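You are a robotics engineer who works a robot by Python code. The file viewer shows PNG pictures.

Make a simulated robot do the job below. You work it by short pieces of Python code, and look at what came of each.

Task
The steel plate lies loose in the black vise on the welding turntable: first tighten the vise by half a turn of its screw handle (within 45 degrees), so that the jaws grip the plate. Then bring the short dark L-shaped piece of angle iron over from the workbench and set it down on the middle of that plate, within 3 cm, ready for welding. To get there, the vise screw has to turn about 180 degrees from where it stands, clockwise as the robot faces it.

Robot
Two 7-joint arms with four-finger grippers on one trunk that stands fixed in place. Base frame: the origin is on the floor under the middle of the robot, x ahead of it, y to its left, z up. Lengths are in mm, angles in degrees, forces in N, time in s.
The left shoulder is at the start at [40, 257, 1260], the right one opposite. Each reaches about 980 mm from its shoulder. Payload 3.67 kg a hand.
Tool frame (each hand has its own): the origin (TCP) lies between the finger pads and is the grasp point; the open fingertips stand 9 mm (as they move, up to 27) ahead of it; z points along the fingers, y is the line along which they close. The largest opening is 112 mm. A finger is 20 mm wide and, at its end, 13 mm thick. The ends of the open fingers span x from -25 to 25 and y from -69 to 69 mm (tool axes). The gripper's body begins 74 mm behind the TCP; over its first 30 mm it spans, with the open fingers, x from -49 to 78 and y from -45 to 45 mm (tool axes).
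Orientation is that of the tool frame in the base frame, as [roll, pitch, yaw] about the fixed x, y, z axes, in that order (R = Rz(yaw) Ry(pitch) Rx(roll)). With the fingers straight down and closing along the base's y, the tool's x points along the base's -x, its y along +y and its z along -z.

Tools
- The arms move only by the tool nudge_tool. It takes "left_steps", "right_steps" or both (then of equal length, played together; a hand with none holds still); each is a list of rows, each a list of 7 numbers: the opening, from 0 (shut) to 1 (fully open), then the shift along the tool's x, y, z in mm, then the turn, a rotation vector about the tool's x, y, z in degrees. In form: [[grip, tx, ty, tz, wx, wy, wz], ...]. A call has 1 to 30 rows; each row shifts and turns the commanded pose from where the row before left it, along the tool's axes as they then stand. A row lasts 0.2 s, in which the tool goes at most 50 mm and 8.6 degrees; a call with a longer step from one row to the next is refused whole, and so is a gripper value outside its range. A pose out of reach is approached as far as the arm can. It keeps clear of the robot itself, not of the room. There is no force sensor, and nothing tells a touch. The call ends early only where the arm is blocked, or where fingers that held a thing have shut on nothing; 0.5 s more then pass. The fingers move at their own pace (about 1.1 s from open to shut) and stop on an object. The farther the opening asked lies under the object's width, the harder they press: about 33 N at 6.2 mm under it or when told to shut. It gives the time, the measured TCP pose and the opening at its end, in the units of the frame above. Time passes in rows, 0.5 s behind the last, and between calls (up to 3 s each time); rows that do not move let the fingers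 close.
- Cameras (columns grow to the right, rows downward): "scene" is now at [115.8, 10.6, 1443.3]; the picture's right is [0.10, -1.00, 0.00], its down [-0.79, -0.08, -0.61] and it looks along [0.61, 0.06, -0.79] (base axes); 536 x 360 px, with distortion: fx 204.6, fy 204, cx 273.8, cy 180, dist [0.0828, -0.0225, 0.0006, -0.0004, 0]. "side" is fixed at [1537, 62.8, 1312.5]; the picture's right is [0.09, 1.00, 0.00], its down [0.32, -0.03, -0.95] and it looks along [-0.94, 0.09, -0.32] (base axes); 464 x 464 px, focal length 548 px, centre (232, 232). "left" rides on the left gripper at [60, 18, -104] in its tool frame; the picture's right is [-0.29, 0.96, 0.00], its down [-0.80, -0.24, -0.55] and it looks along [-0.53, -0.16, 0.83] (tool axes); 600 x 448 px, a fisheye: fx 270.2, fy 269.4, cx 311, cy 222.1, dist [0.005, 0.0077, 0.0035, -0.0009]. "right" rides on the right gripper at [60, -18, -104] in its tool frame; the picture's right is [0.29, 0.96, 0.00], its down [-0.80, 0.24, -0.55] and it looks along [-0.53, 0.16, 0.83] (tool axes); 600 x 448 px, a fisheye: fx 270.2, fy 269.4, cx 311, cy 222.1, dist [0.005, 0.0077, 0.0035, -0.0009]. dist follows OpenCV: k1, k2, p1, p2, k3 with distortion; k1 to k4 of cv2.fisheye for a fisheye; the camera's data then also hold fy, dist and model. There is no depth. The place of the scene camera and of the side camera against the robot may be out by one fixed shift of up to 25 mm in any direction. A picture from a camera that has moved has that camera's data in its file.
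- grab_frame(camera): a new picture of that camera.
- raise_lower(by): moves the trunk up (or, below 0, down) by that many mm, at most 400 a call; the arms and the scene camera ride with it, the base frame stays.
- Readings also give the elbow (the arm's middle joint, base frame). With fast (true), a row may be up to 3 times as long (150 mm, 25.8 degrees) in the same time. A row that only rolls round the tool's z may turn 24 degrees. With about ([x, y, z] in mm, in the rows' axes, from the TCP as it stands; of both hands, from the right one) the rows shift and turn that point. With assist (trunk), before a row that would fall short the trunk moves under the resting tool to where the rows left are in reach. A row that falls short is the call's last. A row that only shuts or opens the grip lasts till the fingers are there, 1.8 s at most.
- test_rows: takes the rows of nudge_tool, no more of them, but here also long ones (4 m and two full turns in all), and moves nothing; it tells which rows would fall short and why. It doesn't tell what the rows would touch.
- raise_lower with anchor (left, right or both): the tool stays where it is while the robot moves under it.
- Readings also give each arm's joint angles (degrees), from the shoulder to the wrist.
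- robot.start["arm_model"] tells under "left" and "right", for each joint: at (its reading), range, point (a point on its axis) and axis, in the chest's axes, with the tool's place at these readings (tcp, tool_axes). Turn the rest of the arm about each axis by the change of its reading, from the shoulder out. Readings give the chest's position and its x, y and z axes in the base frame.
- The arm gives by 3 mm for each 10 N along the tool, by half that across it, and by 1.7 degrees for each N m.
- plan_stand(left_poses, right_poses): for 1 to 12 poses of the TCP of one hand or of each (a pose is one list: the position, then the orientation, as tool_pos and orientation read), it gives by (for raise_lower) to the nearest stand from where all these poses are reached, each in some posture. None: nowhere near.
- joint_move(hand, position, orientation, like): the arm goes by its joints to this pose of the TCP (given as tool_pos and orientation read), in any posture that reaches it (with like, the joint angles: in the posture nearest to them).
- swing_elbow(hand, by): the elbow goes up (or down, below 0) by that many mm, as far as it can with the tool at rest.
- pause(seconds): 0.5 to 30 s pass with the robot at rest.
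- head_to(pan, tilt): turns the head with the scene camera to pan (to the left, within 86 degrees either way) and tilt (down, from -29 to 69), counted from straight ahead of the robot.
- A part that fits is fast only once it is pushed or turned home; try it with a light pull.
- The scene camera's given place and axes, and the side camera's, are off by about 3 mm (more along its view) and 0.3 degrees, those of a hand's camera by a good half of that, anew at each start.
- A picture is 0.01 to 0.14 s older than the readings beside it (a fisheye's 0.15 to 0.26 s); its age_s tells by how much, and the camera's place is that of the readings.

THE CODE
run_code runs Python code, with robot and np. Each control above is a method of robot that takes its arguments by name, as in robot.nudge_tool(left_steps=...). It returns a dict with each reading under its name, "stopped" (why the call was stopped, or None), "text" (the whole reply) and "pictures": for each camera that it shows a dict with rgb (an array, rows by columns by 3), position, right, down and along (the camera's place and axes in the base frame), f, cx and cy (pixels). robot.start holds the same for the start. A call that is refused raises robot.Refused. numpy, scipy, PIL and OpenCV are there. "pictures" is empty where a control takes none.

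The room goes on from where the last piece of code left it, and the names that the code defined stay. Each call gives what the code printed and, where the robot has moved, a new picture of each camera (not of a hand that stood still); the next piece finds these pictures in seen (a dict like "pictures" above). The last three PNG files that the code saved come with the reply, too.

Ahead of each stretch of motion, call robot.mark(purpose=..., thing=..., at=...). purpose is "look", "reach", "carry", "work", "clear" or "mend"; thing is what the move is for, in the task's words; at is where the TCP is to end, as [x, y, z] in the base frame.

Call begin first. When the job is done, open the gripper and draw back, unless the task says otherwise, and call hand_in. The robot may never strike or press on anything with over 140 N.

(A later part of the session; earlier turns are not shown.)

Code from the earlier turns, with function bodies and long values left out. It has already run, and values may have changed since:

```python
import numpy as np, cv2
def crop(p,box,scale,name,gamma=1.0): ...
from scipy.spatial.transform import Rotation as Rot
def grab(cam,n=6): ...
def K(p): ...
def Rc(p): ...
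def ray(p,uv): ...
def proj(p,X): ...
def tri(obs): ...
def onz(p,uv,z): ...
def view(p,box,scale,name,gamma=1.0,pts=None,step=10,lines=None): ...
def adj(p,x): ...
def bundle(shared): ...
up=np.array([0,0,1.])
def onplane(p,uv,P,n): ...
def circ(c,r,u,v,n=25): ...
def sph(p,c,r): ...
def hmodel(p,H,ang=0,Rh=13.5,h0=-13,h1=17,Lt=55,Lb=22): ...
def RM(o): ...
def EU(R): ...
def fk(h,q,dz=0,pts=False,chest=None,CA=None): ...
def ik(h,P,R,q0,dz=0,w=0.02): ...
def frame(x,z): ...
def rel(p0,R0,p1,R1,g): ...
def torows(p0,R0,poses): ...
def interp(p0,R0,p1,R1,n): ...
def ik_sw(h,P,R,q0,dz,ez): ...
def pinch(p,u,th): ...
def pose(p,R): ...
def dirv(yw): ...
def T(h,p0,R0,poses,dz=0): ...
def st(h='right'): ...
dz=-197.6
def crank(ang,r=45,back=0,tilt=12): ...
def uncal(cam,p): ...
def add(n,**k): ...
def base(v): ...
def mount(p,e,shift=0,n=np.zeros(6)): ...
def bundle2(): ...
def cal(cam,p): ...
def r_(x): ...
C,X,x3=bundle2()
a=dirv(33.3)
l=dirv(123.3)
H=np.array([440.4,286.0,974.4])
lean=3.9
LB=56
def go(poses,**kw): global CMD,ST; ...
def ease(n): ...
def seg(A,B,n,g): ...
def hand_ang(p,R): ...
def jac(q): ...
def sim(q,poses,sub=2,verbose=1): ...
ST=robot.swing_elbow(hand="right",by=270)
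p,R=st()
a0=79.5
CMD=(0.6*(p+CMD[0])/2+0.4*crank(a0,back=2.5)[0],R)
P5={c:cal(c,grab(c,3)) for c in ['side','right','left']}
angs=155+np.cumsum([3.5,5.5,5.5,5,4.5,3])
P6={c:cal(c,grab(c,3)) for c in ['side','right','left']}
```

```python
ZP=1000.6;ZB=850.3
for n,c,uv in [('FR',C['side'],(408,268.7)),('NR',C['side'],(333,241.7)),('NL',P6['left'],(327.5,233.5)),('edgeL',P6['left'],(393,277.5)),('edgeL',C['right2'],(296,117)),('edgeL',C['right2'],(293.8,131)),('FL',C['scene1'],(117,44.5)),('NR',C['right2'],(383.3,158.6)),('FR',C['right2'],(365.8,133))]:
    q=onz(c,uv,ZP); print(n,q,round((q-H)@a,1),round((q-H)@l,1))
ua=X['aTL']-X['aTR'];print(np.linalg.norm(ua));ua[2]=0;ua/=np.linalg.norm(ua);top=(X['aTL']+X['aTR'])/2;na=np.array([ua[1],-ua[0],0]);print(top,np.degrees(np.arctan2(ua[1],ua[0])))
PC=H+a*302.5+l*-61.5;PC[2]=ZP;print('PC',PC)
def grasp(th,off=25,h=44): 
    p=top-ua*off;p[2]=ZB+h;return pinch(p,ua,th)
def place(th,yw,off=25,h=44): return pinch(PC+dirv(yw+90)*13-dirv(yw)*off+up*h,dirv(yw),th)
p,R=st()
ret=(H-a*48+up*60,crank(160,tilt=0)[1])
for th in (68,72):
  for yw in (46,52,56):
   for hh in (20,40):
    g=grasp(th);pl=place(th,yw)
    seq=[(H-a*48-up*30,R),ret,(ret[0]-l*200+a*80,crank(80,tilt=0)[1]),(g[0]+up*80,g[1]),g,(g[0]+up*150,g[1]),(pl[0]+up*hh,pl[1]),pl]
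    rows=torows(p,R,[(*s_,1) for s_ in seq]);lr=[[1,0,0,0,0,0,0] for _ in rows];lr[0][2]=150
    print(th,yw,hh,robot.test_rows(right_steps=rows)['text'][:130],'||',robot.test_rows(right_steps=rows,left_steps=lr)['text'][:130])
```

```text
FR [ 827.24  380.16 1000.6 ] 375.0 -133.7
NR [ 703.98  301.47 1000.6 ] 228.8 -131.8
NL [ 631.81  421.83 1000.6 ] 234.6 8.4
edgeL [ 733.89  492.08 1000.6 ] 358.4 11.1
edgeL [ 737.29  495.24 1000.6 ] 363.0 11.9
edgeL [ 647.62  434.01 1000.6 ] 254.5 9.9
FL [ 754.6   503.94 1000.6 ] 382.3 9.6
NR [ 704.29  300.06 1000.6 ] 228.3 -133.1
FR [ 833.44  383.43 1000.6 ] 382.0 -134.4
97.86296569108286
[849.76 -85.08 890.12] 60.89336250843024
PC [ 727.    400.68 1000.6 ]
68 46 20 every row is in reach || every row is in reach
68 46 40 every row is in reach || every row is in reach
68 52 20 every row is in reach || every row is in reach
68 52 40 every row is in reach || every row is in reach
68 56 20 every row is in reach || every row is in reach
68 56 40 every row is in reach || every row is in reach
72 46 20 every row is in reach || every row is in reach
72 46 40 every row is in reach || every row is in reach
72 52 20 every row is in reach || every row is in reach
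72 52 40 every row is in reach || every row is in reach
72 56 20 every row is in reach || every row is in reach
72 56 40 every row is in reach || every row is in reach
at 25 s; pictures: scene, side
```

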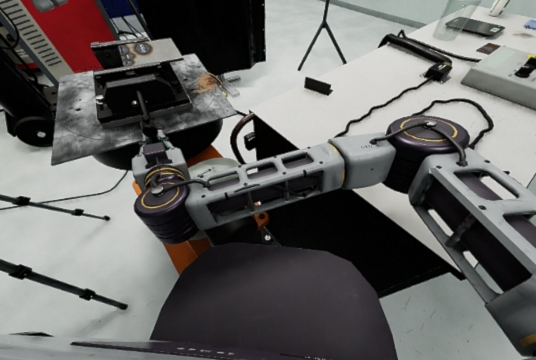

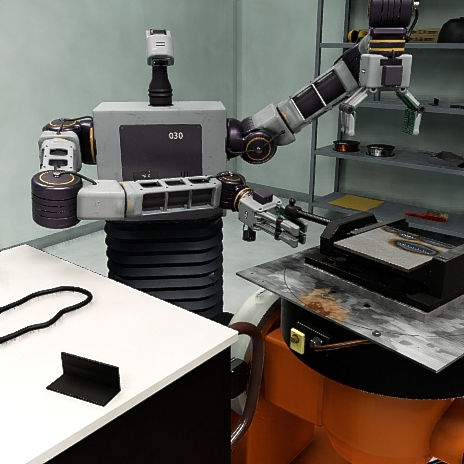

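```python
PC=H+a*304+l*-61.5;PC[2]=ZP
def boxpts(x,y,z): return [[i,j,k] for i in np.linspace(*x,3) for j in np.linspace(*y,3) for k in np.linspace(*z,3)]
HP=np.array(boxpts((-27,27),(23,45),(-25,27))+boxpts((-27,27),(-45,-23),(-25,27))+boxpts((-28,28),(-46,46),(-160,-70))+boxpts((-50,-25),(-20,20),(-120,-74))+boxpts((25,90),(-40,5),(-140,-90))+boxpts((-55,55),(-55,55),(-275,-165)))
def dbox(Q,lo,hi): return np.linalg.norm(np.maximum(0,np.maximum(np.array(lo)-Q,Q-np.array(hi))),axis=1).min()
def clear(p,R):
    W=p+HP@R.T;Q=np.c_[(W-H)@a,(W-H)@l,W[:,2]]
    return dict(table=round(dbox(Q,[60,-210,700],[480,210,912])),vise=round(dbox(Q,[148,-135,900],[410,110,1012])),handle=round(min(dbox(Q,[-12,-13,961],[150,13,988]),dbox(Q,[-8,-10,910],[8,14,1004]))),z=round(W[:,2].min()-ZB))
TH=70
g=grasp(TH);q_now=np.array(ST['right_joint angles'])
for upv,bk in [(-10,55),(20,55)]:
    ret=(H-a*bk+up*upv-l*0,crank(170,tilt=4)[1])
    print('--- retreat',upv);o=sim(q_now,interp(*CMD,*ret,3),verbose=3);qr=o[-1][0]
    prep=(g[0]-ua*45+up*75,g[1])
    q1,e=ik_sw('right',*prep,[92,28,-112,51,2,39,-89],dz,1060);print(q1.round(0),e)
    for t in np.linspace(0,1,11):
        p,R,ps=fk('right',qr+(q1-qr)*t,dz,True);print(round(t,1),p.round(0),'el',ps[3].round(0),clear(p,R))
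for ez in (1020,1060,1100):
    q1,e=ik_sw('right',*prep,[92,28,-112,51,2,39,-89],dz,ez);pl=place(TH,50)
    print('--- elbow',ez,q1.round(0))
    o=sim(q1,[g,(g[0]+up*120-na*10,g[1]),((g[0]+pl[0])/2+up*110,place(TH,55)[1]),(pl[0]+up*30,pl[1]),pl],sub=6)
```

```text
--- retreat -10
0 [ 83.  -2. -98. 114.  -1. -82.  95.] el [ 387. -215. 1013.] wr [241. 156. 977.] tcp [422. 278. 941.]
2 [  87.   -1. -101.  120.   -4.  -88.   91.] el [ 390. -217. 1036.] wr [209. 136. 980.] tcp [394. 256. 964.]
[ 90.  39. -93.  62. -27.  41. -69.] 3.0130177988545093e-13
0.0 [394. 256. 964.] el [ 390. -217. 1036.] {'table': 92, 'vise': 174, 'handle': 16, 'z': 31}
0.1 [453. 268. 972.] el [ 392. -242. 1039.] {'table': 39, 'vise': 117, 'handle': 0, 'z': 40}
0.2 [513. 268. 980.] el [ 392. -267. 1041.] {'table': 18, 'vise': 65, 'handle': 0, 'z': 54}
0.3 [572. 256. 987.] el [ 391. -291. 1043.] {'table': 23, 'vise': 21, 'handle': 33, 'z': 60}
0.4 [628. 232. 992.] el [ 388. -316. 1046.] {'table': 29, 'vise': 0, 'handle': 94, 'z': 75}
0.5 [680. 195. 995.] el [ 383. -340. 1048.] {'table': 36, 'vise': 38, 'handle': 163, 'z': 88}
0.6 [727. 147. 995.] el [ 376. -364. 1051.] {'table': 57, 'vise': 90, 'handle': 216, 'z': 81}
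0.7 [765.  87. 991.] el [ 368. -387. 1053.] {'table': 119, 'vise': 153, 'handle': 276, 'z': 82}
0.8 [794.  17. 986.] el [ 358. -410. 1056.] {'table': 165, 'vise': 225, 'handle': 347, 'z': 85}
0.9 [811. -61. 978.] el [ 347. -431. 1058.] {'table': 233, 'vise': 305, 'handle': 426, 'z': 84}
1.0 [ 816. -146.  969.] el [ 334. -452. 1060.] {'table': 309, 'vise': 381, 'handle': 498, 'z': 84}
--- retreat 20
0 [ 84.  -1. -97. 114.   0. -82.  94.] el [ 388. -215. 1018.] wr [241. 156. 987.] tcp [422. 278. 951.]
2 [ 89.  -1. -97. 121.  -1. -89.  89.] el [ 391. -219. 1050.] wr [ 209.  136. 1010.] tcp [394. 256. 994.]
[ 90.  39. -93.  62. -27.  41. -69.] 3.0130177988545093e-13
0.0 [394. 256. 994.] el [ 391. -219. 1050.] {'table': 102, 'vise': 174, 'handle': 19, 'z': 61}
0.1 [ 453.  268. 1003.] el [ 392. -244. 1051.] {'table': 60, 'vise': 118, 'handle': 0, 'z': 70}
0.2 [ 513.  268. 1012.] el [ 393. -268. 1052.] {'table': 51, 'vise': 65, 'handle': 4, 'z': 84}
0.3 [ 572.  257. 1019.] el [ 391. -293. 1053.] {'table': 54, 'vise': 25, 'handle': 34, 'z': 86}
0.4 [ 628.  232. 1023.] el [ 388. -317. 1054.] {'table': 57, 'vise': 0, 'handle': 92, 'z': 98}
0.5 [ 680.  196. 1023.] el [ 383. -341. 1055.] {'table': 62, 'vise': 40, 'handle': 164, 'z': 110}
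0.6 [ 726.  148. 1019.] el [ 376. -364. 1056.] {'table': 72, 'vise': 96, 'handle': 221, 'z': 101}
0.7 [ 765.   88. 1011.] el [ 368. -387. 1057.] {'table': 132, 'vise': 152, 'handle': 277, 'z': 97}
0.8 [794.  18. 999.] el [ 358. -410. 1058.] {'table': 170, 'vise': 224, 'handle': 346, 'z': 98}
0.9 [811. -60. 985.] el [ 347. -432. 1059.] {'table': 234, 'vise': 304, 'handle': 425, 'z': 91}
1.0 [ 816. -146.  969.] el [ 334. -452. 1060.] {'table': 309, 'vise': 381, 'handle': 498, 'z': 84}
--- elbow 1020 [ 80.  38. -75.  62. -45.  45. -61.]
0 [ 75.  30. -74.  52. -44.  43. -69.] el [ 352. -403.  987.] wr [ 736. -289.  970.] tcp [ 838. -107.  894.]
1 [ 86.  33. -77.  58. -47.  45. -56.] el [ 353. -419. 1045.] wr [ 728. -284. 1090.] tcp [ 829. -102. 1014.]
2 [ 105.   16. -100.   68.  -64.   20.  -11.] el [ 376. -321. 1146.] wr [ 651.  -29. 1155.] tcp [ 770.  142. 1079.]
3 [ 115.  -24. -121.   42.  -69.   14.   26.] el [ 328.  -89. 1176.] wr [ 568.  231. 1150.] tcp [ 702.  391. 1075.]
4 [ 115.  -25. -126.   43.  -71.   11.   32.] el [ 328.  -85. 1172.] wr [ 568.  231. 1120.] tcp [ 702.  391. 1045.]
--- elbow 1060 [ 90.  39. -93.  62. -27.  41. -69.]
0 [ 83.  30. -90.  52. -25.  40. -77.] el [ 357. -407. 1021.] wr [ 736. -289.  970.] tcp [ 838. -107.  894.]
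1 [ 95.  33. -94.  58. -28.  41. -64.] el [ 351. -422. 1084.] wr [ 728. -284. 1090.] tcp [ 829. -102. 1014.]
2 [ 114.   13. -115.   68.  -34.   14.  -29.] el [ 364. -307. 1192.] wr [ 651.  -29. 1155.] tcp [ 770.  142. 1079.]
3 [ 122.  -29. -138.   42.  -22.    9.    0.] el [ 303.  -66. 1198.] wr [ 568.  231. 1150.] tcp [ 702.  391. 1075.]
4 [ 121.  -30. -140.   43.  -22.    6.    1.] el [ 306.  -64. 1190.] wr [ 568.  231. 1120.] tcp [ 702.  391. 1045.]
--- elbow 1100 [ 100.   37. -110.   62.   -7.   39.  -80.]
0 [  91.   29. -107.   52.   -5.   38.  -86.] el [ 361. -402. 1055.] wr [ 736. -289.  970.] tcp [ 838. -107.  894.]
1 [ 103.   31. -112.   58.   -7.   39.  -74.] el [ 350. -414. 1123.] wr [ 728. -284. 1090.] tcp [ 829. -102. 1014.]
2 [ 119.   10. -123.   68.   -6.   12.  -49.] el [ 355. -292. 1217.] wr [ 651.  -29. 1155.] tcp [ 770.  142. 1079.]
3 [ 125.  -32. -146.   42.    9.    9.  -22.] el [ 291.  -54. 1203.] wr [ 568.  231. 1150.] tcp [ 702.  391. 1075.]
4 [ 122.  -32. -145.   43.    8.    5.  -23.] el [ 298.  -55. 1194.] wr [ 568.  231. 1120.] tcp [ 702.  391. 1045.]
at 25 s; pictures: none, as the robot has not moved
```

```python
from scipy.interpolate import CubicSpline, PchipInterpolator
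def ypr(yw,pt,ro):
    z=dirv(yw)*np.cos(np.radians(pt))+up*np.sin(np.radians(pt));return frame(up,z)@Rot.from_euler('z',ro,degrees=True).as_matrix()
def toypr(R):
    z=R[:,2];yw=np.degrees(np.arctan2(z[1],z[0]));pt=np.degrees(np.arcsin(z[2]));M=frame(up,z).T@R;return yw,pt,np.degrees(np.arctan2(M[1,0],M[0,0]))
def curve(W,grip,vmax=42,wmax=8.2,ramp=(2,3)):
    W=np.array(W,float);d=np.maximum(np.linalg.norm(np.diff(W[:,:3],axis=0),axis=1)/vmax,np.linalg.norm(np.diff(W[:,3:],axis=0),axis=1)/wmax)
    u=np.r_[0,np.cumsum(d)];f=PchipInterpolator(u,W);uu=np.linspace(0,u[-1],600);Y=f(uu)
    Rs=Rot.from_matrix([ypr(*y[3:]) for y in Y]);dw=np.degrees((Rs[:-1].inv()*Rs[1:]).magnitude())
    c=np.r_[0,np.cumsum(np.maximum(np.linalg.norm(np.diff(Y[:,:3],axis=0),axis=1)/vmax,dw/wmax))]
    n=1
    while True:
        i=np.arange(n);sp=np.minimum(1,np.minimum((i+1)/(ramp[0]+1),(n-i)/(ramp[1]+1)))
        if sp.sum()>=c[-1]: break
        n+=1
    Z=f(np.interp(np.cumsum(sp)/sp.sum()*c[-1],c,uu));return [(z[:3],ypr(*z[3:]),grip) for z in Z]
y0=toypr(CMD[1]);print(y0)
r0=y0[2]%360
w0=[*CMD[0],y0[0],y0[1],r0]
w1=[*(H-a*50-up*25),33.3,-8,r0-4]
prep=(g[0]-ua*45+up*75,g[1]);yp=toypr(prep[1])
for ptm in (-12,-4,4):
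    w2=[*(H-a*48-l*90+up*10),36,(ptm-8)/2,140]
    w3=[610,40,1005,48,ptm,70]
    w4=[*prep[0],yp[0],yp[1],0]
    c1=curve([w0,w1],.42,vmax=25,ramp=(1,1));c2=curve([w1,w2,w3,w4],.42,ramp=(1,2))
    print('---',ptm,len(c1),len(c2));o=sim(q_now,c1+c2,verbose=3)
    print([min(clear(p,R)[k] for p,R,_ in c2) for k in ('table','vise','handle','z')], min(x[1][3][2] for x in o))
    print(T('right',*CMD,[c1[-1]]+c2+[g]))
```

```text
(np.float64(34.5516694083184), np.float64(-11.935495465231538), np.float64(-173.96915141339193))
--- -12 4 25
0 [ 81.  -2. -97. 112.   0. -80.  97.] el [ 386. -215. 1005.] wr [251. 161. 976.] tcp [430. 284. 933.]
3 [ 83.  -0. -99. 119.  -2. -86.  96.] el [ 388. -222. 1014.] wr [215. 138. 980.] tcp [399. 259. 949.]
6 [  93.    6. -100.  124.    5.  -82.   81.] el [ 393. -262. 1073.] wr [ 238.  101. 1004.] tcp [419. 224. 969.]
9 [ 105.   15. -105.  128.   10.  -72.   63.] el [ 378. -318. 1141.] wr [ 277.   52. 1024.] tcp [453. 181. 985.]
12 [ 116.   24. -114.  129.    8.  -56.   46.] el [ 346. -372. 1193.] wr [ 331.   -3. 1036.] tcp [499. 135. 995.]
15 [ 124.   31. -124.  125.   -0.  -39.   32.] el [ 313. -413. 1222.] wr [ 398.  -63. 1046.] tcp [ 555.   87. 1002.]
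18 [ 126.   36. -130.  117.  -18.  -22.   22.] el [ 294. -445. 1219.] wr [ 470. -126. 1051.] tcp [ 615.   36. 1005.]
21 [ 114.   45. -120.  105.  -43.   -2.   12.] el [ 293. -485. 1155.] wr [ 546. -191. 1053.] tcp [ 677.  -21. 1000.]
24 [ 87.  47. -87.  88. -50.  24. -22.] el [ 302. -493. 1049.] wr [ 628. -259. 1051.] tcp [745. -82. 987.]
27 [ 80.  39. -75.  65. -46.  43. -57.] el [ 328. -456. 1020.] wr [ 705. -320. 1046.] tcp [ 808. -139.  972.]
28 [ 80.  38. -74.  62. -46.  45. -61.] el [ 333. -449. 1019.] wr [ 714. -328. 1045.] tcp [ 816. -146.  969.]
[70, 147, 9, 27] 1004.5466890352689
every row is in reach
--- -4 4 25
0 [ 81.  -2. -97. 112.   0. -80.  97.] el [ 386. -215. 1005.] wr [251. 161. 976.] tcp [430. 284. 933.]
3 [ 83.  -0. -99. 119.  -2. -86.  96.] el [ 388. -222. 1014.] wr [215. 138. 980.] tcp [399. 259. 949.]
6 [  93.    6. -101.  124.    2.  -83.   82.] el [ 393. -261. 1072.] wr [237. 101. 996.] tcp [419. 224. 969.]
9 [ 104.   14. -107.  128.    4.  -74.   67.] el [ 379. -314. 1139.] wr [ 275.   51. 1008.] tcp [453. 181. 985.]
12 [ 115.   23. -117.  129.   -1.  -60.   53.] el [ 350. -365. 1191.] wr [ 329.   -5. 1015.] tcp [499. 135. 995.]
15 [ 123.   29. -127.  125.  -14.  -45.   42.] el [ 319. -406. 1218.] wr [ 397.  -67. 1019.] tcp [ 556.   87. 1003.]
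18 [ 124.   35. -133.  117.  -36.  -31.   37.] el [ 301. -440. 1213.] wr [ 470. -131. 1021.] tcp [ 617.   34. 1005.]
21 [ 117.   42. -128.  105.  -75.  -16.   45.] el [ 295. -475. 1170.] wr [ 547. -199. 1026.] tcp [ 680.  -24. 1000.]
24 [ 123.   34. -143.   87. -119.  -27.   75.] el [ 308. -436. 1204.] wr [ 629. -265. 1035.] tcp [747. -84. 987.]
27 [ 119.   25. -151.   65. -133.  -43.   76.] el [ 339. -391. 1192.] wr [ 705. -321. 1044.] tcp [ 808. -139.  971.]
28 [ 117.   24. -152.   62. -135.  -45.   75.] el [ 344. -385. 1187.] wr [ 714. -328. 1045.] tcp [ 816. -146.  969.]
[66, 150, 9, 26] 1004.5466890352689
every row is in reach
--- 4 4 25
0 [ 81.  -2. -97. 112.   0. -80.  97.] el [ 386. -215. 1005.] wr [251. 161. 976.] tcp [430. 284. 933.]
3 [ 83.  -0. -99. 119.  -2. -86.  96.] el [ 388. -222. 1014.] wr [215. 138. 980.] tcp [399. 259. 949.]
6 [  93.    6. -102.  124.   -1.  -83.   83.] el [ 393. -259. 1071.] wr [236. 101. 988.] tcp [419. 225. 969.]
9 [ 104.   13. -110.  128.   -2.  -76.   70.] el [ 381. -308. 1136.] wr [274.  50. 992.] tcp [453. 181. 985.]
12 [ 115.   21. -120.  128.  -10.  -65.   58.] el [ 354. -355. 1188.] wr [328.  -6. 992.] tcp [499. 135. 995.]
15 [ 122.   26. -131.  124.  -26.  -53.   51.] el [ 327. -392. 1217.] wr [399. -69. 990.] tcp [ 557.   85. 1003.]
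18 [ 126.   30. -140.  116.  -47.  -44.   48.] el [ 310. -415. 1225.] wr [ 474. -135.  990.] tcp [ 620.   31. 1005.]
21 [ 127.   31. -147.  103.  -72.  -37.   52.] el [ 303. -422. 1228.] wr [ 551. -205. 1001.] tcp [685. -28. 999.]
24 [ 128.   25. -156.   86.  -99.  -40.   63.] el [ 315. -391. 1236.] wr [ 631. -271. 1021.] tcp [750. -87. 986.]
27 [ 122.   17. -165.   65. -115.  -50.   69.] el [ 344. -350. 1214.] wr [ 705. -322. 1043.] tcp [ 808. -140.  971.]
28 [ 121.   16. -166.   62. -117.  -52.   69.] el [ 349. -345. 1208.] wr [ 714. -328. 1045.] tcp [ 816. -146.  969.]
[64, 149, 9, 25] 1004.5466890352689
every row is in reach
at 25 s; pictures: scene, side
```

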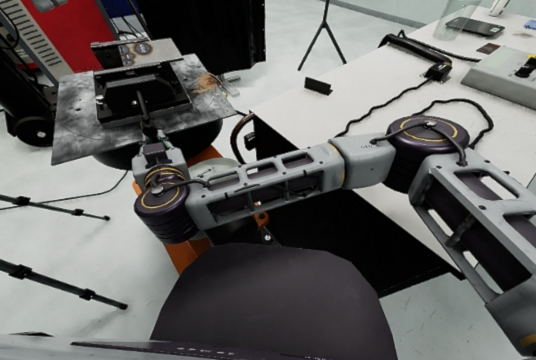

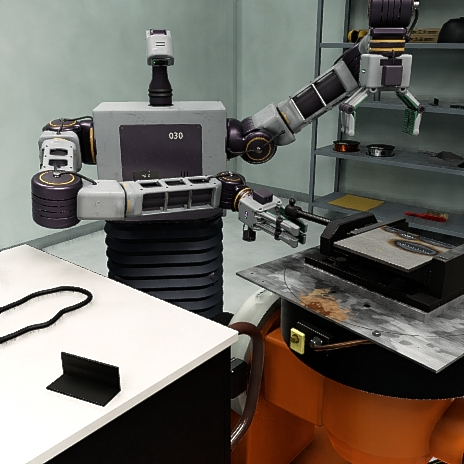

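```python
print('torch',[onz(C['scene1'],uv,860).round(0) for uv in [(418,160),(440,178),(470,148),(457,205)]],'cable',[onz(C['scene1'],uv,855).round(0) for uv in [(333,140),(350,122),(400,95),(435,102),(490,122),(437,72)]])
w1=[*(H-a*57-up*25-l*2),33.3,-8,r0-5]
prep=(g[0]-ua*45+up*70,g[1])
q1,e=ik_sw('right',*prep,[92,28,-112,51,2,39,-89],dz,1045);print(q1.round(0),e)
for lat,upv,ro in [(110,30,140),(150,40,130),(190,45,120)]:
    w2=[*(H-a*55-l*lat+up*upv),33.3,-8,ro]
    c1=curve([w0,w1,w2],.42,vmax=32,ramp=(2,2));print('---',lat,len(c1))
    o=sim(q_now,c1,verbose=20);qr=o[-1][0];print([clear(p,R)['handle'] for p,R,_ in c1])
    cl=[clear(*fk('right',qr+(q1-qr)*t,dz)) for t in np.linspace(0,1,21)];print({k:min(c[k] for c in cl) for k in cl[0]})
    print([fk('right',qr+(q1-qr)*t,dz)[0].round(0).tolist() for t in np.linspace(0,1,6)])
```

```text
torch [array([ 519., -332.,  860.]), array([ 463., -362.,  860.]), array([ 574., -473.,  860.]), array([ 391., -368.,  860.])] cable [array([ 584., -129.,  855.]), array([ 671., -186.,  855.]), array([ 833., -371.,  855.]), array([ 795., -469.,  855.]), array([ 698., -582.,  855.]), array([1002., -545.,  855.])]
[ 86.  39. -87.  62. -33.  42. -67.] 2.7176496063514805e-13
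--- 110 9
0 [ 81.  -2. -97. 112.  -0. -80.  97.] el [ 385. -215. 1003.] wr [248. 161. 975.] tcp [427. 283. 932.]
8 [ 104.   17. -103.  130.   10.  -76.   64.] el [ 376. -329. 1140.] wr [ 271.   43. 1035.] tcp [ 455.  164. 1004.]
[9, 7, 17, 29, 35, 35, 36, 43, 49]
{'table': 75, 'vise': 48, 'handle': 49, 'z': 79}
[[455.0, 164.0, 1004.0], [548.0, 188.0, 1048.0], [642.0, 165.0, 1076.0], [725.0, 98.0, 1071.0], [789.0, -7.0, 1031.0], [816.0, -146.0, 964.0]]
--- 150 11
0 [ 81.  -2. -97. 112.   0. -80.  97.] el [ 385. -214. 1004.] wr [249. 161. 976.] tcp [428. 284. 932.]
10 [ 110.   23. -107.  132.   10.  -70.   56.] el [ 359. -367. 1165.] wr [ 293.   10. 1045.] tcp [ 477.  130. 1014.]
[8, 7, 16, 28, 38, 42, 46, 55, 70, 82, 90]
{'table': 85, 'vise': 74, 'handle': 90, 'z': 79}
[[477.0, 130.0, 1014.0], [563.0, 156.0, 1059.0], [648.0, 137.0, 1085.0], [727.0, 77.0, 1079.0], [788.0, -19.0, 1036.0], [816.0, -146.0, 964.0]]
--- 190 12
0 [ 81.  -2. -97. 112.   0. -80.  97.] el [ 386. -214. 1004.] wr [248. 161. 976.] tcp [428. 284. 933.]
11 [ 114.   29. -111.  133.    9.  -64.   49.] el [ 338. -401. 1184.] wr [ 315.  -23. 1050.] tcp [ 499.   97. 1019.]
[8, 7, 16, 30, 41, 48, 57, 70, 87, 108, 124, 133]
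{'table': 90, 'vise': 101, 'handle': 133, 'z': 79}
[[499.0, 97.0, 1019.0], [577.0, 124.0, 1062.0], [656.0, 109.0, 1086.0], [729.0, 57.0, 1080.0], [787.0, -30.0, 1037.0], [816.0, -146.0, 964.0]]
at 25 s; pictures: none, as the robot has not moved
```

```python
w2=[*(H-a*55-l*80+up*5),34,-8,150]
w3=[535,85,1000,41,-10,100]
c1=curve([w0,w1,w2,w3],.42,vmax=34,ramp=(2,2));o=sim(q_now,c1,verbose=4);qr=o[-1][0];print([clear(p,R)['handle'] for p,R,_ in c1],[clear(p,R)['table'] for p,R,_ in c1])
cl=[clear(*fk('right',qr+(q1-qr)*t,dz)) for t in np.linspace(0,1,21)];print({k:min(c[k] for c in cl) for k in cl[0]})
print([fk('right',qr+(q1-qr)*t,dz)[0].round(0).tolist() for t in np.linspace(0,1,6)])
tt=T('right',*CMD,c1);print(tt)
assert tt.startswith('every') and min(clear(p,R)['table'] for p,R,_ in c1)>30 and min(clear(p,R)['handle'] for p,R,_ in c1[3:])>20 and min(x[1][3][2] for x in o)>995
robot.mark(purpose="clear",thing="screw handle of the vise",at=[float(v) for v in c1[-1][0]])
go([(*CMD,.42)]+c1)
P7={c:cal(c,grab(c,3)) for c in ['side','scene','left']}
view(P7['side'],(260,180,340,260),10,'a.png',0.6,lines=hmodel(P7['side'],H,ang=lean+182,Lt=LB,h0=-11.5))
view(P7['left'],(130,70,270,190),6,'b.png',0.6,lines=hmodel(P7['left'],H,ang=lean+182,Lt=LB,h0=-11.5))
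```

```text
0 [ 81.  -2. -97. 112.  -0. -80.  97.] el [ 386. -215. 1004.] wr [247. 161. 976.] tcp [427. 283. 933.]
4 [  92.    7. -101.  126.    3.  -84.   82.] el [ 392. -270. 1071.] wr [ 234.   91. 1001.] tcp [416. 213. 970.]
8 [ 108.   20. -109.  130.    7.  -69.   60.] el [ 367. -348. 1158.] wr [ 293.   22. 1022.] tcp [471. 150. 990.]
12 [ 121.   30. -121.  129.    2.  -48.   40.] el [ 320. -410. 1212.] wr [ 363.  -51. 1038.] tcp [ 529.   90. 1000.]
13 [ 122.   31. -122.  129.    1.  -46.   38.] el [ 316. -414. 1214.] wr [ 370.  -58. 1038.] tcp [ 535.   85. 1000.]
[9, 7, 18, 21, 19, 18, 27, 47, 69, 92, 117, 143, 161, 170] [48, 71, 97, 102, 100, 98, 96, 95, 93, 91, 87, 84, 82, 83]
{'table': 70, 'vise': 118, 'handle': 170, 'z': 79}
[[535.0, 85.0, 1000.0], [598.0, 107.0, 1036.0], [665.0, 92.0, 1059.0], [730.0, 42.0, 1056.0], [785.0, -40.0, 1025.0], [816.0, -146.0, 964.0]]
every row is in reach
Traceback (most recent call last):
  File "code33", line 8, in <module>
    assert tt.startswith('every') and min(clear(p,R)['table'] for p,R,_ in c1)>30 and min(clear(p,R)['handle'] for p,R,_ in c1[3:])>20 and min(x[1][3][2] for x in o)>995
           ^^^^^^^^^^^^^^^^^^^^^^^^^^^^^^^^^^^^^^^^^^^^^^^^^^^^^^^^^^^^^^^^^^^^^^^^^^^^^^^^^^^^^^^^^^^^^^^^^^^^^^^^^^^^^^^^^^^^^^^^^^^^^^^^^^^^^^^^^^^^^^^^^^^^^^^^^^^^^^
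AssertionError
at 25 s; pictures: scene, side
```

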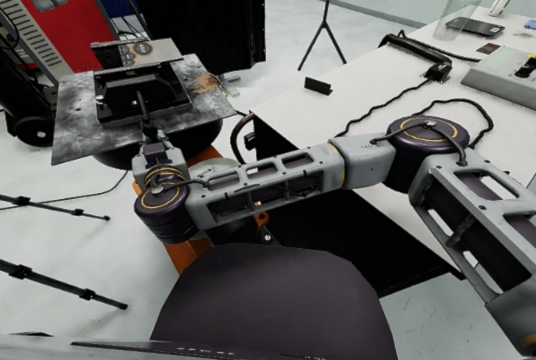

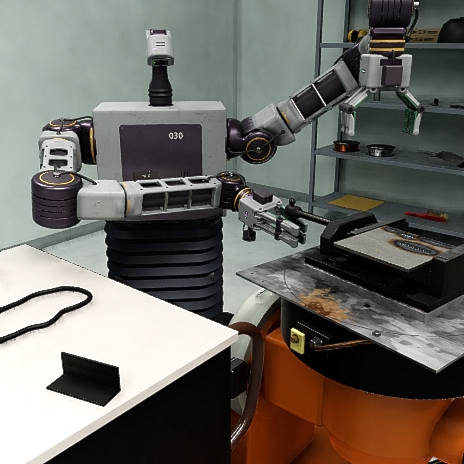

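```python
w1=[*(H-a*60-up*25-l*2),33.3,-8,r0-5];w2=[*(H-a*59-l*80+up*5),34,-8,150]
c1=curve([w0,w1,w2,w3],.42,vmax=34,ramp=(2,2));o=sim(q_now,c1,verbose=0);print([clear(p,R)['handle'] for p,R,_ in c1])
tt=T('right',*CMD,c1);print(tt)
assert tt.startswith('every') and min(clear(p,R)['handle'] for p,R,_ in c1[3:])>=19 and min(x[1][3][2] for x in o)>995
robot.mark(purpose="clear",thing="screw handle of the vise",at=[float(v) for v in c1[-1][0]])
go([(*CMD,.42)]+c1)
P7={c:cal(c,grab(c,3)) for c in ['side','scene','left','right']}
view(P7['side'],(260,180,340,260),10,'a.png',0.6,lines=hmodel(P7['side'],H,ang=lean+182,Lt=LB,h0=-11.5))
view(P7['left'],(130,70,270,190),6,'b.png',0.6,lines=hmodel(P7['left'],H,ang=lean+182,Lt=LB,h0=-11.5))
```

```text
[9, 7, 20, 24, 23, 22, 29, 47, 69, 92, 117, 143, 161, 170]
every row is in reach
stopped None | t 29.0 | pos [ 534.2   84.5 1000.4] err [-0.8 -0.5  0.4] rot err (tool) [0.2 0.  0.3] | width 46.9 | q [122.1, 31.7, -122.0, 129.5, 1.1, -46.4, 38.1] | elbow [314.7, -418.9, 1211.8] | chest [3.7, 1.0, 1060.8]
at 29 s; pictures: scene, right, side, a.png, b.png
```

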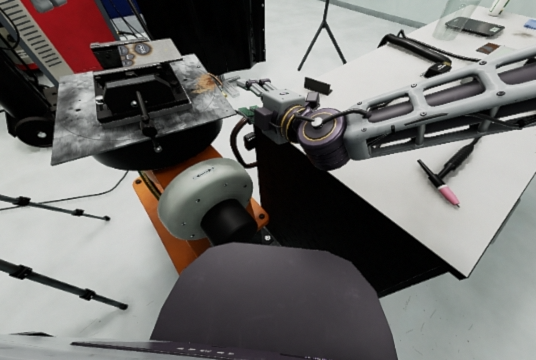

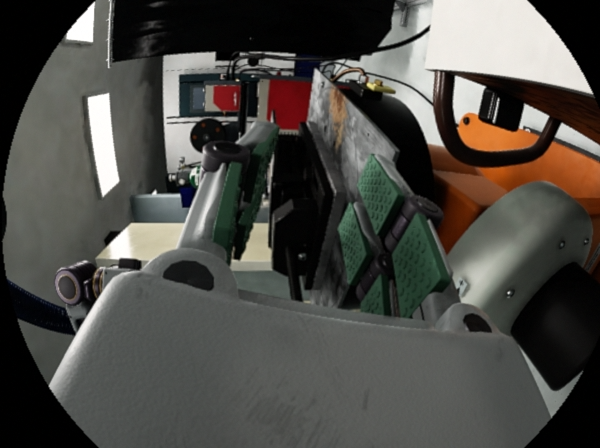

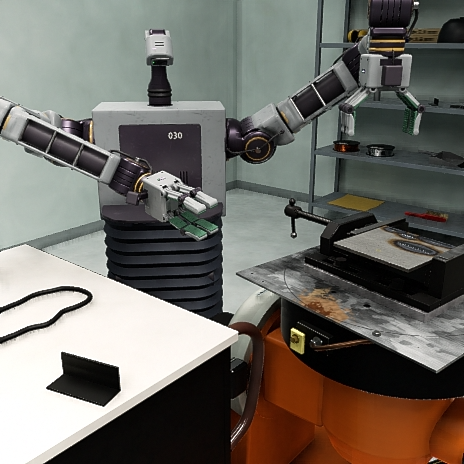

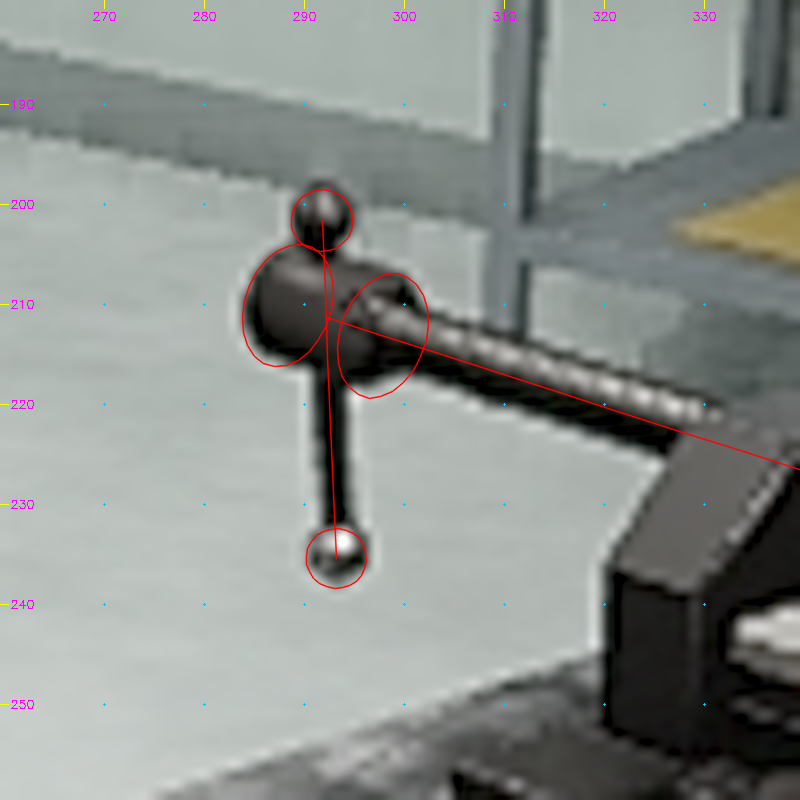

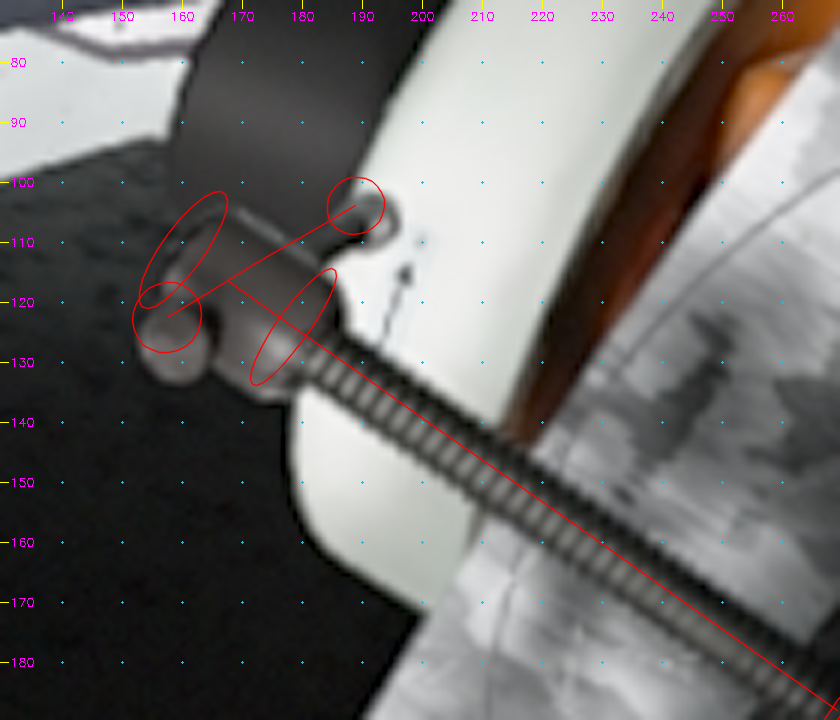

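```python
prep=(g[0]-ua*50+up*65,g[1])
q1,e=ik_sw('right',*prep,[92,28,-112,51,2,39,-89],dz,1040);qr=np.array(ST['right_joint angles'])
cl=[clear(*fk('right',qr+(q1-qr)*t,dz)) for t in np.linspace(0,1,21)];m={k:min(c[k] for c in cl) for k in cl[0]};print(m,q1);assert min(m.values())>50
robot.mark(purpose="reach",thing="angle iron",at=[float(v) for v in g[0]])
ST=robot.joint_move(hand="right",position=[float(v) for v in prep[0]],orientation=[float(v) for v in EU(prep[1])],like=[float(v) for v in q1]);print(ST['text']);print(prep[0])
CMD=(prep[0].copy(),prep[1].copy())
def amodel(c,u,L=99,W=40,Hh=40,t=4,w=up):
    n=np.cross(u,w)
    prof=[(0,0),(W,0),(W,t),(t,t),(t,Hh),(0,Hh),(0,0)]
    E=[np.array([c+u*s*L/2+n*(x-t/2)+w*z for x,z in prof]) for s in (-1,1)]
    return E+[np.linspace(E[0][i],E[1][i],6) for i in range(6)]
AC=top.copy();AC[2]=ZB
P8={c:cal(c,grab(c,4)) for c in ['side','scene','right']}
view(P8['right'],(220,130,420,310),5,'a.png',0.6,lines=[proj(P8['right'],x) for x in amodel(AC,ua)])
view(P8['right'],(220,130,420,310),5,'b.png',0.6)
```

```text
{'table': 75, 'vise': 121, 'handle': 170, 'z': 74} [ 85.32  39.59 -85.56  62.22 -33.88  42.34 -67.14]
t: 33.0
left_tool_pos: [503.6, 438.6, 1154.4]
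left_orientation: [-180.0, 0.0, -179.9]
left_gripper_width: 111.9
left_joint angles: [-15.4, 125.8, 34.3, 88.0, 124.9, -103.8, 18.1]
left_elbow: [123.2, 533.5, 1262.4]
right_tool_pos: [814.0, -149.7, 958.8]
right_orientation: [-179.5, -69.9, 60.5]
right_gripper_width: 46.9
right_joint angles: [84.4, 40.5, -83.4, 63.8, -36.6, 42.7, -65.2]
right_elbow: [327.7, -460.4, 1037.2]
trunk travel left (down, up): [-181.0, 333.0]
chest position: [5.6, 0.1, 1058.8]
chest axes: [[1.0, 0.0, -0.0048], [0.0, 1.0, -0.0006], [0.0048, 0.0006, 1.0]]
head pan, tilt: [5.5, 52.1]
[ 813.28 -150.61  959.3 ]
at 33 s; pictures: scene, right, side, a.png, b.png
```

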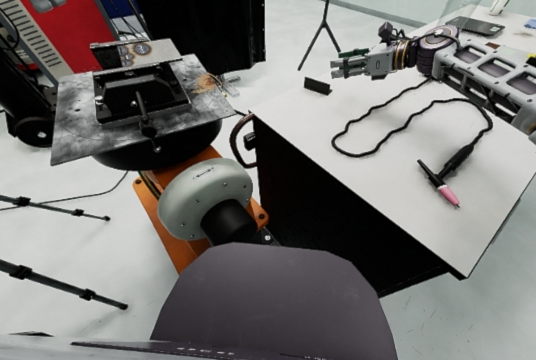

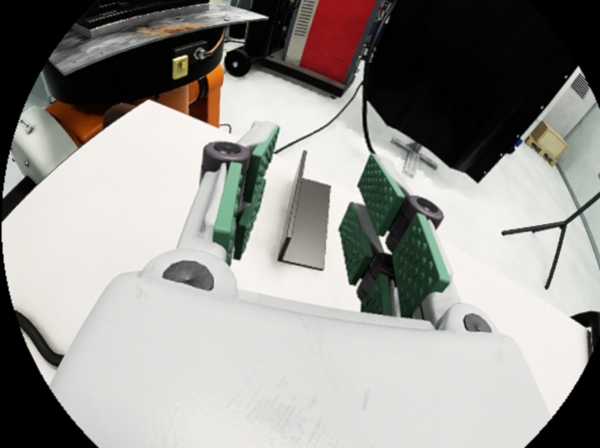

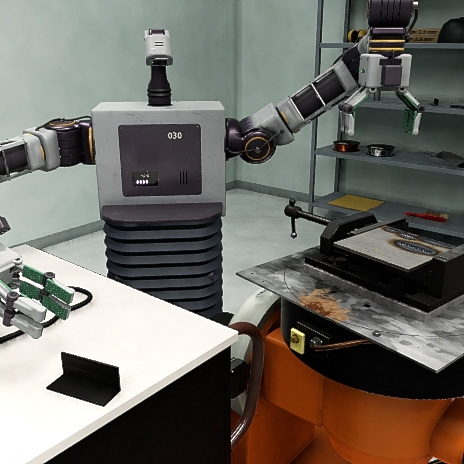

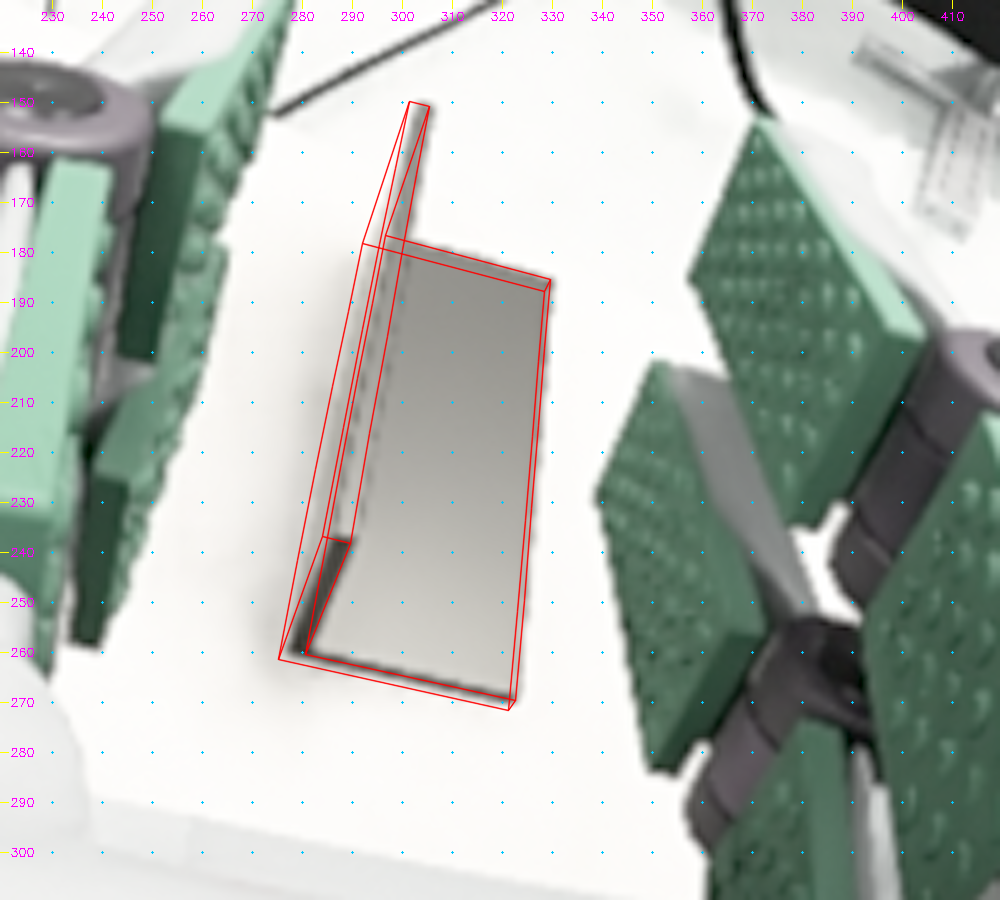

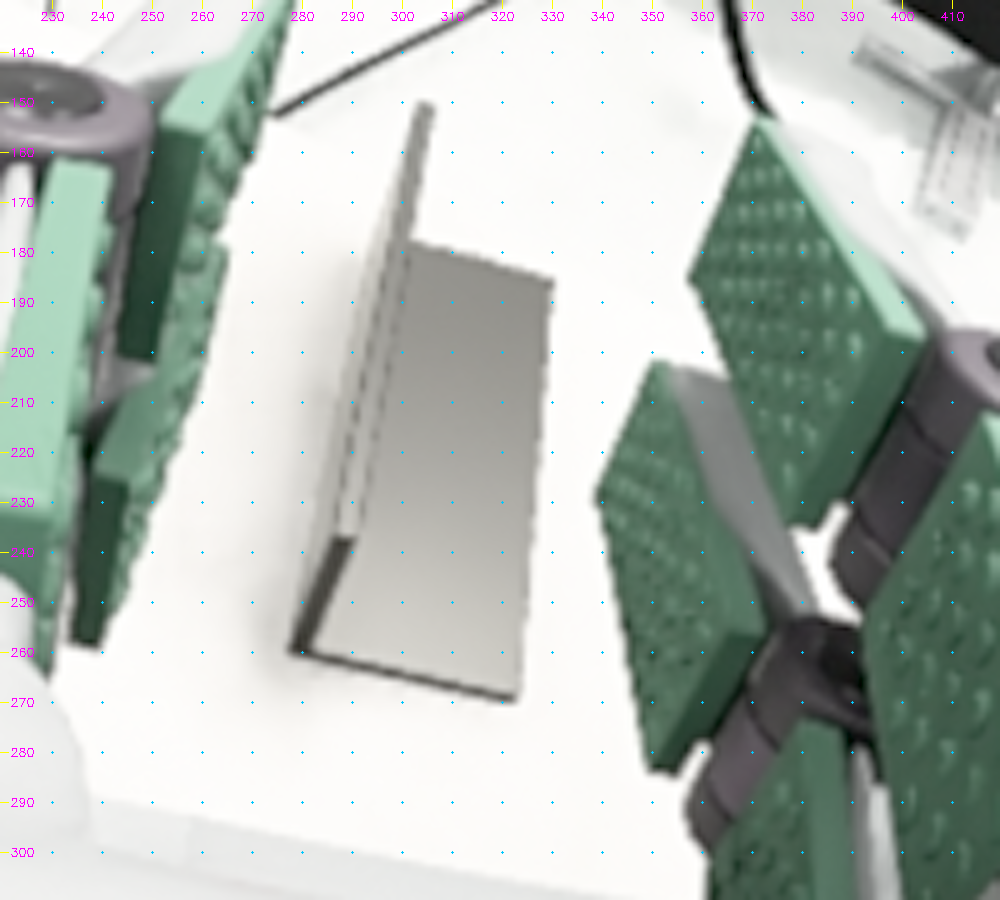

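```python
top=top+na*0.7;AC=top.copy();AC[2]=ZB
HG=42
def piece_pts(Gp):
    W=np.vstack(amodel(AC,ua,t=3));return (W-Gp[0])@Gp[1]
def pclear(p,R,PP):
    W=p+PP@R.T;Q=np.c_[(W-H)@a,(W-H)@l,W[:,2]]
    return round(min(dbox(Q,[60,-210,700],[480,210,915]),dbox(Q,[148,-135,900],[410,110,1003])))
def carry(Gp,pl,hh=24):
    yg=toypr(Gp[1]);yp=toypr(pl[1])
    W=[[*Gp[0],*yg],[*(Gp[0]+up*50+l*12),*yg],[*(pl[0]-l*290-a*75+up*-5),0.5*(yg[0]+yp[0]),yg[1],0],[*(pl[0]-l*120-a*25+up*(hh+8)),yp[0]+2,yg[1],0],[*(pl[0]+up*hh),*yp]]
    return curve(W,0.0,vmax=36,ramp=(3,4))
qn=np.array(ST['right_joint angles'])
for off in (15,20,25):
  for yw in (44,48,52):
    Gp=grasp(TH,off,HG);pl=place(TH,yw,off,HG);cc=carry(Gp,pl)
    o=sim(qn,[Gp]+cc+[pl],sub=1,verbose=0);print(off,yw,len(cc),o[-1][0].round(0),o[-1][1][3].round(0),'min elbow',round(min(x[1][3][2] for x in o)),T('right',*CMD,[Gp]+cc+[pl,(pl[0]-up*4,pl[1])])[:200])
PP=piece_pts(Gp);print([pclear(p,R,PP) for p,R,_ in cc]);print([clear(p,R)['vise'] for p,R,_ in cc],clear(*pl));print(np.array([c[0] for c in cc]).round(0))
```

```text
15 44 20 [ 121.  -37. -150.   38.  -33.    8.   25.] [ 287.  -33. 1177.] min elbow 1003 right hand would fall short: row 21, 22, 23 (row 21: joint 2 at its end (1 is at the shoulder); short by 4.0 mm and 0.0 degrees; another posture of the arm reaches the last pose; with assist the robot
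15 48 20 [ 117.  -32. -140.   38.  -40.    8.   17.] [ 307.  -54. 1172.] min elbow 1003 every row is in reach
15 52 20 [ 112.  -27. -128.   37.  -44.   11.    6.] [ 325.  -73. 1158.] min elbow 1003 every row is in reach
20 44 20 [ 123.  -37. -151.   41.  -31.    6.   26.] [ 282.  -33. 1187.] min elbow 1002 every row is in reach
20 48 20 [ 120.  -31. -141.   41.  -38.    7.   18.] [ 304.  -56. 1182.] min elbow 1002 every row is in reach
20 52 20 [ 114.  -27. -130.   40.  -43.    9.    8.] [ 324.  -77. 1168.] min elbow 1002 every row is in reach
25 44 20 [ 126.  -37. -152.   44.  -29.    5.   26.] [ 277.  -33. 1196.] min elbow 1002 every row is in reach
25 48 20 [ 122.  -31. -142.   44.  -37.    5.   19.] [ 300.  -57. 1192.] min elbow 1002 every row is in reach
25 52 20 [ 116.  -26. -131.   43.  -43.    8.    9.] [ 323.  -81. 1177.] min elbow 1002 every row is in reach
[300, 297, 288, 267, 241, 215, 190, 165, 143, 124, 112, 101, 71, 44, 30, 29, 27, 25, 23, 22]
[356, 352, 344, 321, 293, 264, 234, 205, 176, 145, 115, 83, 53, 30, 28, 27, 25, 23, 21, 20] {'table': 96, 'vise': 0, 'handle': 70, 'z': 158}
[[ 837. -107.  901.]
 [ 835. -104.  919.]
 [ 831.  -96.  944.]
 [ 826.  -73.  970.]
 [ 821.  -43.  988.]
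 [ 817.  -10. 1002.]
 [ 812.   23. 1013.]
 [ 808.   57. 1023.]
 [ 802.   91. 1033.]
 [ 795.  125. 1043.]
 [ 786.  158. 1053.]
 [ 776.  191. 1062.]
 [ 765.  224. 1070.]
 [ 754.  257. 1074.]
 [ 742.  291. 1075.]
 [ 730.  324. 1074.]
 [ 719.  351. 1072.]
 [ 711.  370. 1070.]
 [ 705.  383. 1068.]
 [ 703.  390. 1067.]]
at 33 s; pictures: scene, side
```

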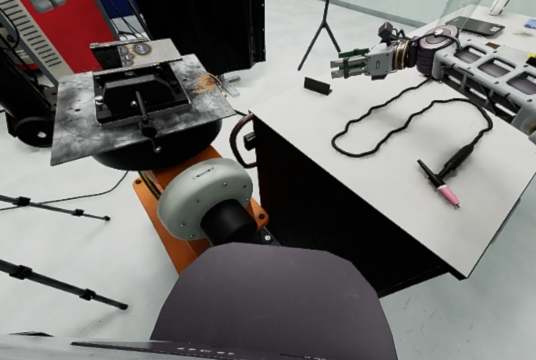

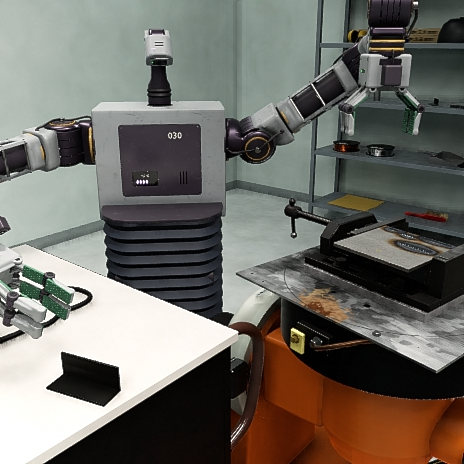

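```python
OFF=20;YW=55
Gp=grasp(TH,OFF,HG);pl=place(TH,YW,OFF,HG);cc=carry(Gp,pl)
o=sim(qn,[Gp]+cc+[pl],sub=1,verbose=0);tt=T('right',*CMD,[Gp]+cc+[pl,(pl[0]-up*4,pl[1])]);print(o[-1][0].round(0),tt);assert tt.startswith('every')
robot.mark(purpose="reach",thing="angle iron",at=[float(v) for v in Gp[0]])
go(seg(CMD,Gp,7,0.25))
assert not ST['stopped']
go([(*Gp,0.0)])
PP=piece_pts(Gp)
P9={c:cal(c,grab(c,4)) for c in ['side','scene','right']}
view(P9['right'],(230,60,450,320),4,'a.png',0.6,lines=[proj(P9['right'],x) for x in amodel(AC,ua,t=3)])
view(P9['side'],(0,300,140,420),7,'b.png',0.6,lines=[proj(P9['side'],x) for x in amodel(AC,ua,t=3)])
```

```text
[ 110.  -24. -121.   39.  -46.   12.   -2.] every row is in reach
stopped None | t 34.9 | pos [ 841.1 -102.7  891.8] err [ 0.5  0.2 -0.5] rot err (tool) [ 0.2  0.  -0.2] | width 27.4 | q [78.6, 30.2, -81.1, 52.8, -36.1, 41.2, -72.2] | elbow [354.3, -408.6, 1002.7] | chest [5.8, 0.4, 1058.8]
stopped None | t 35.6 | pos [ 842.6 -103.1  891.9] err [ 2.  -0.2 -0.4] rot err (tool) [ 0.3 -0.1 -0.2] | width 3.8 | q [78.6, 30.1, -81.1, 52.5, -36.1, 41.4, -72.2] | elbow [351.7, -403.8, 1004.1] | chest [5.8, 0.3, 1058.8]
at 36 s; pictures: scene, right, side, a.png, b.png
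```

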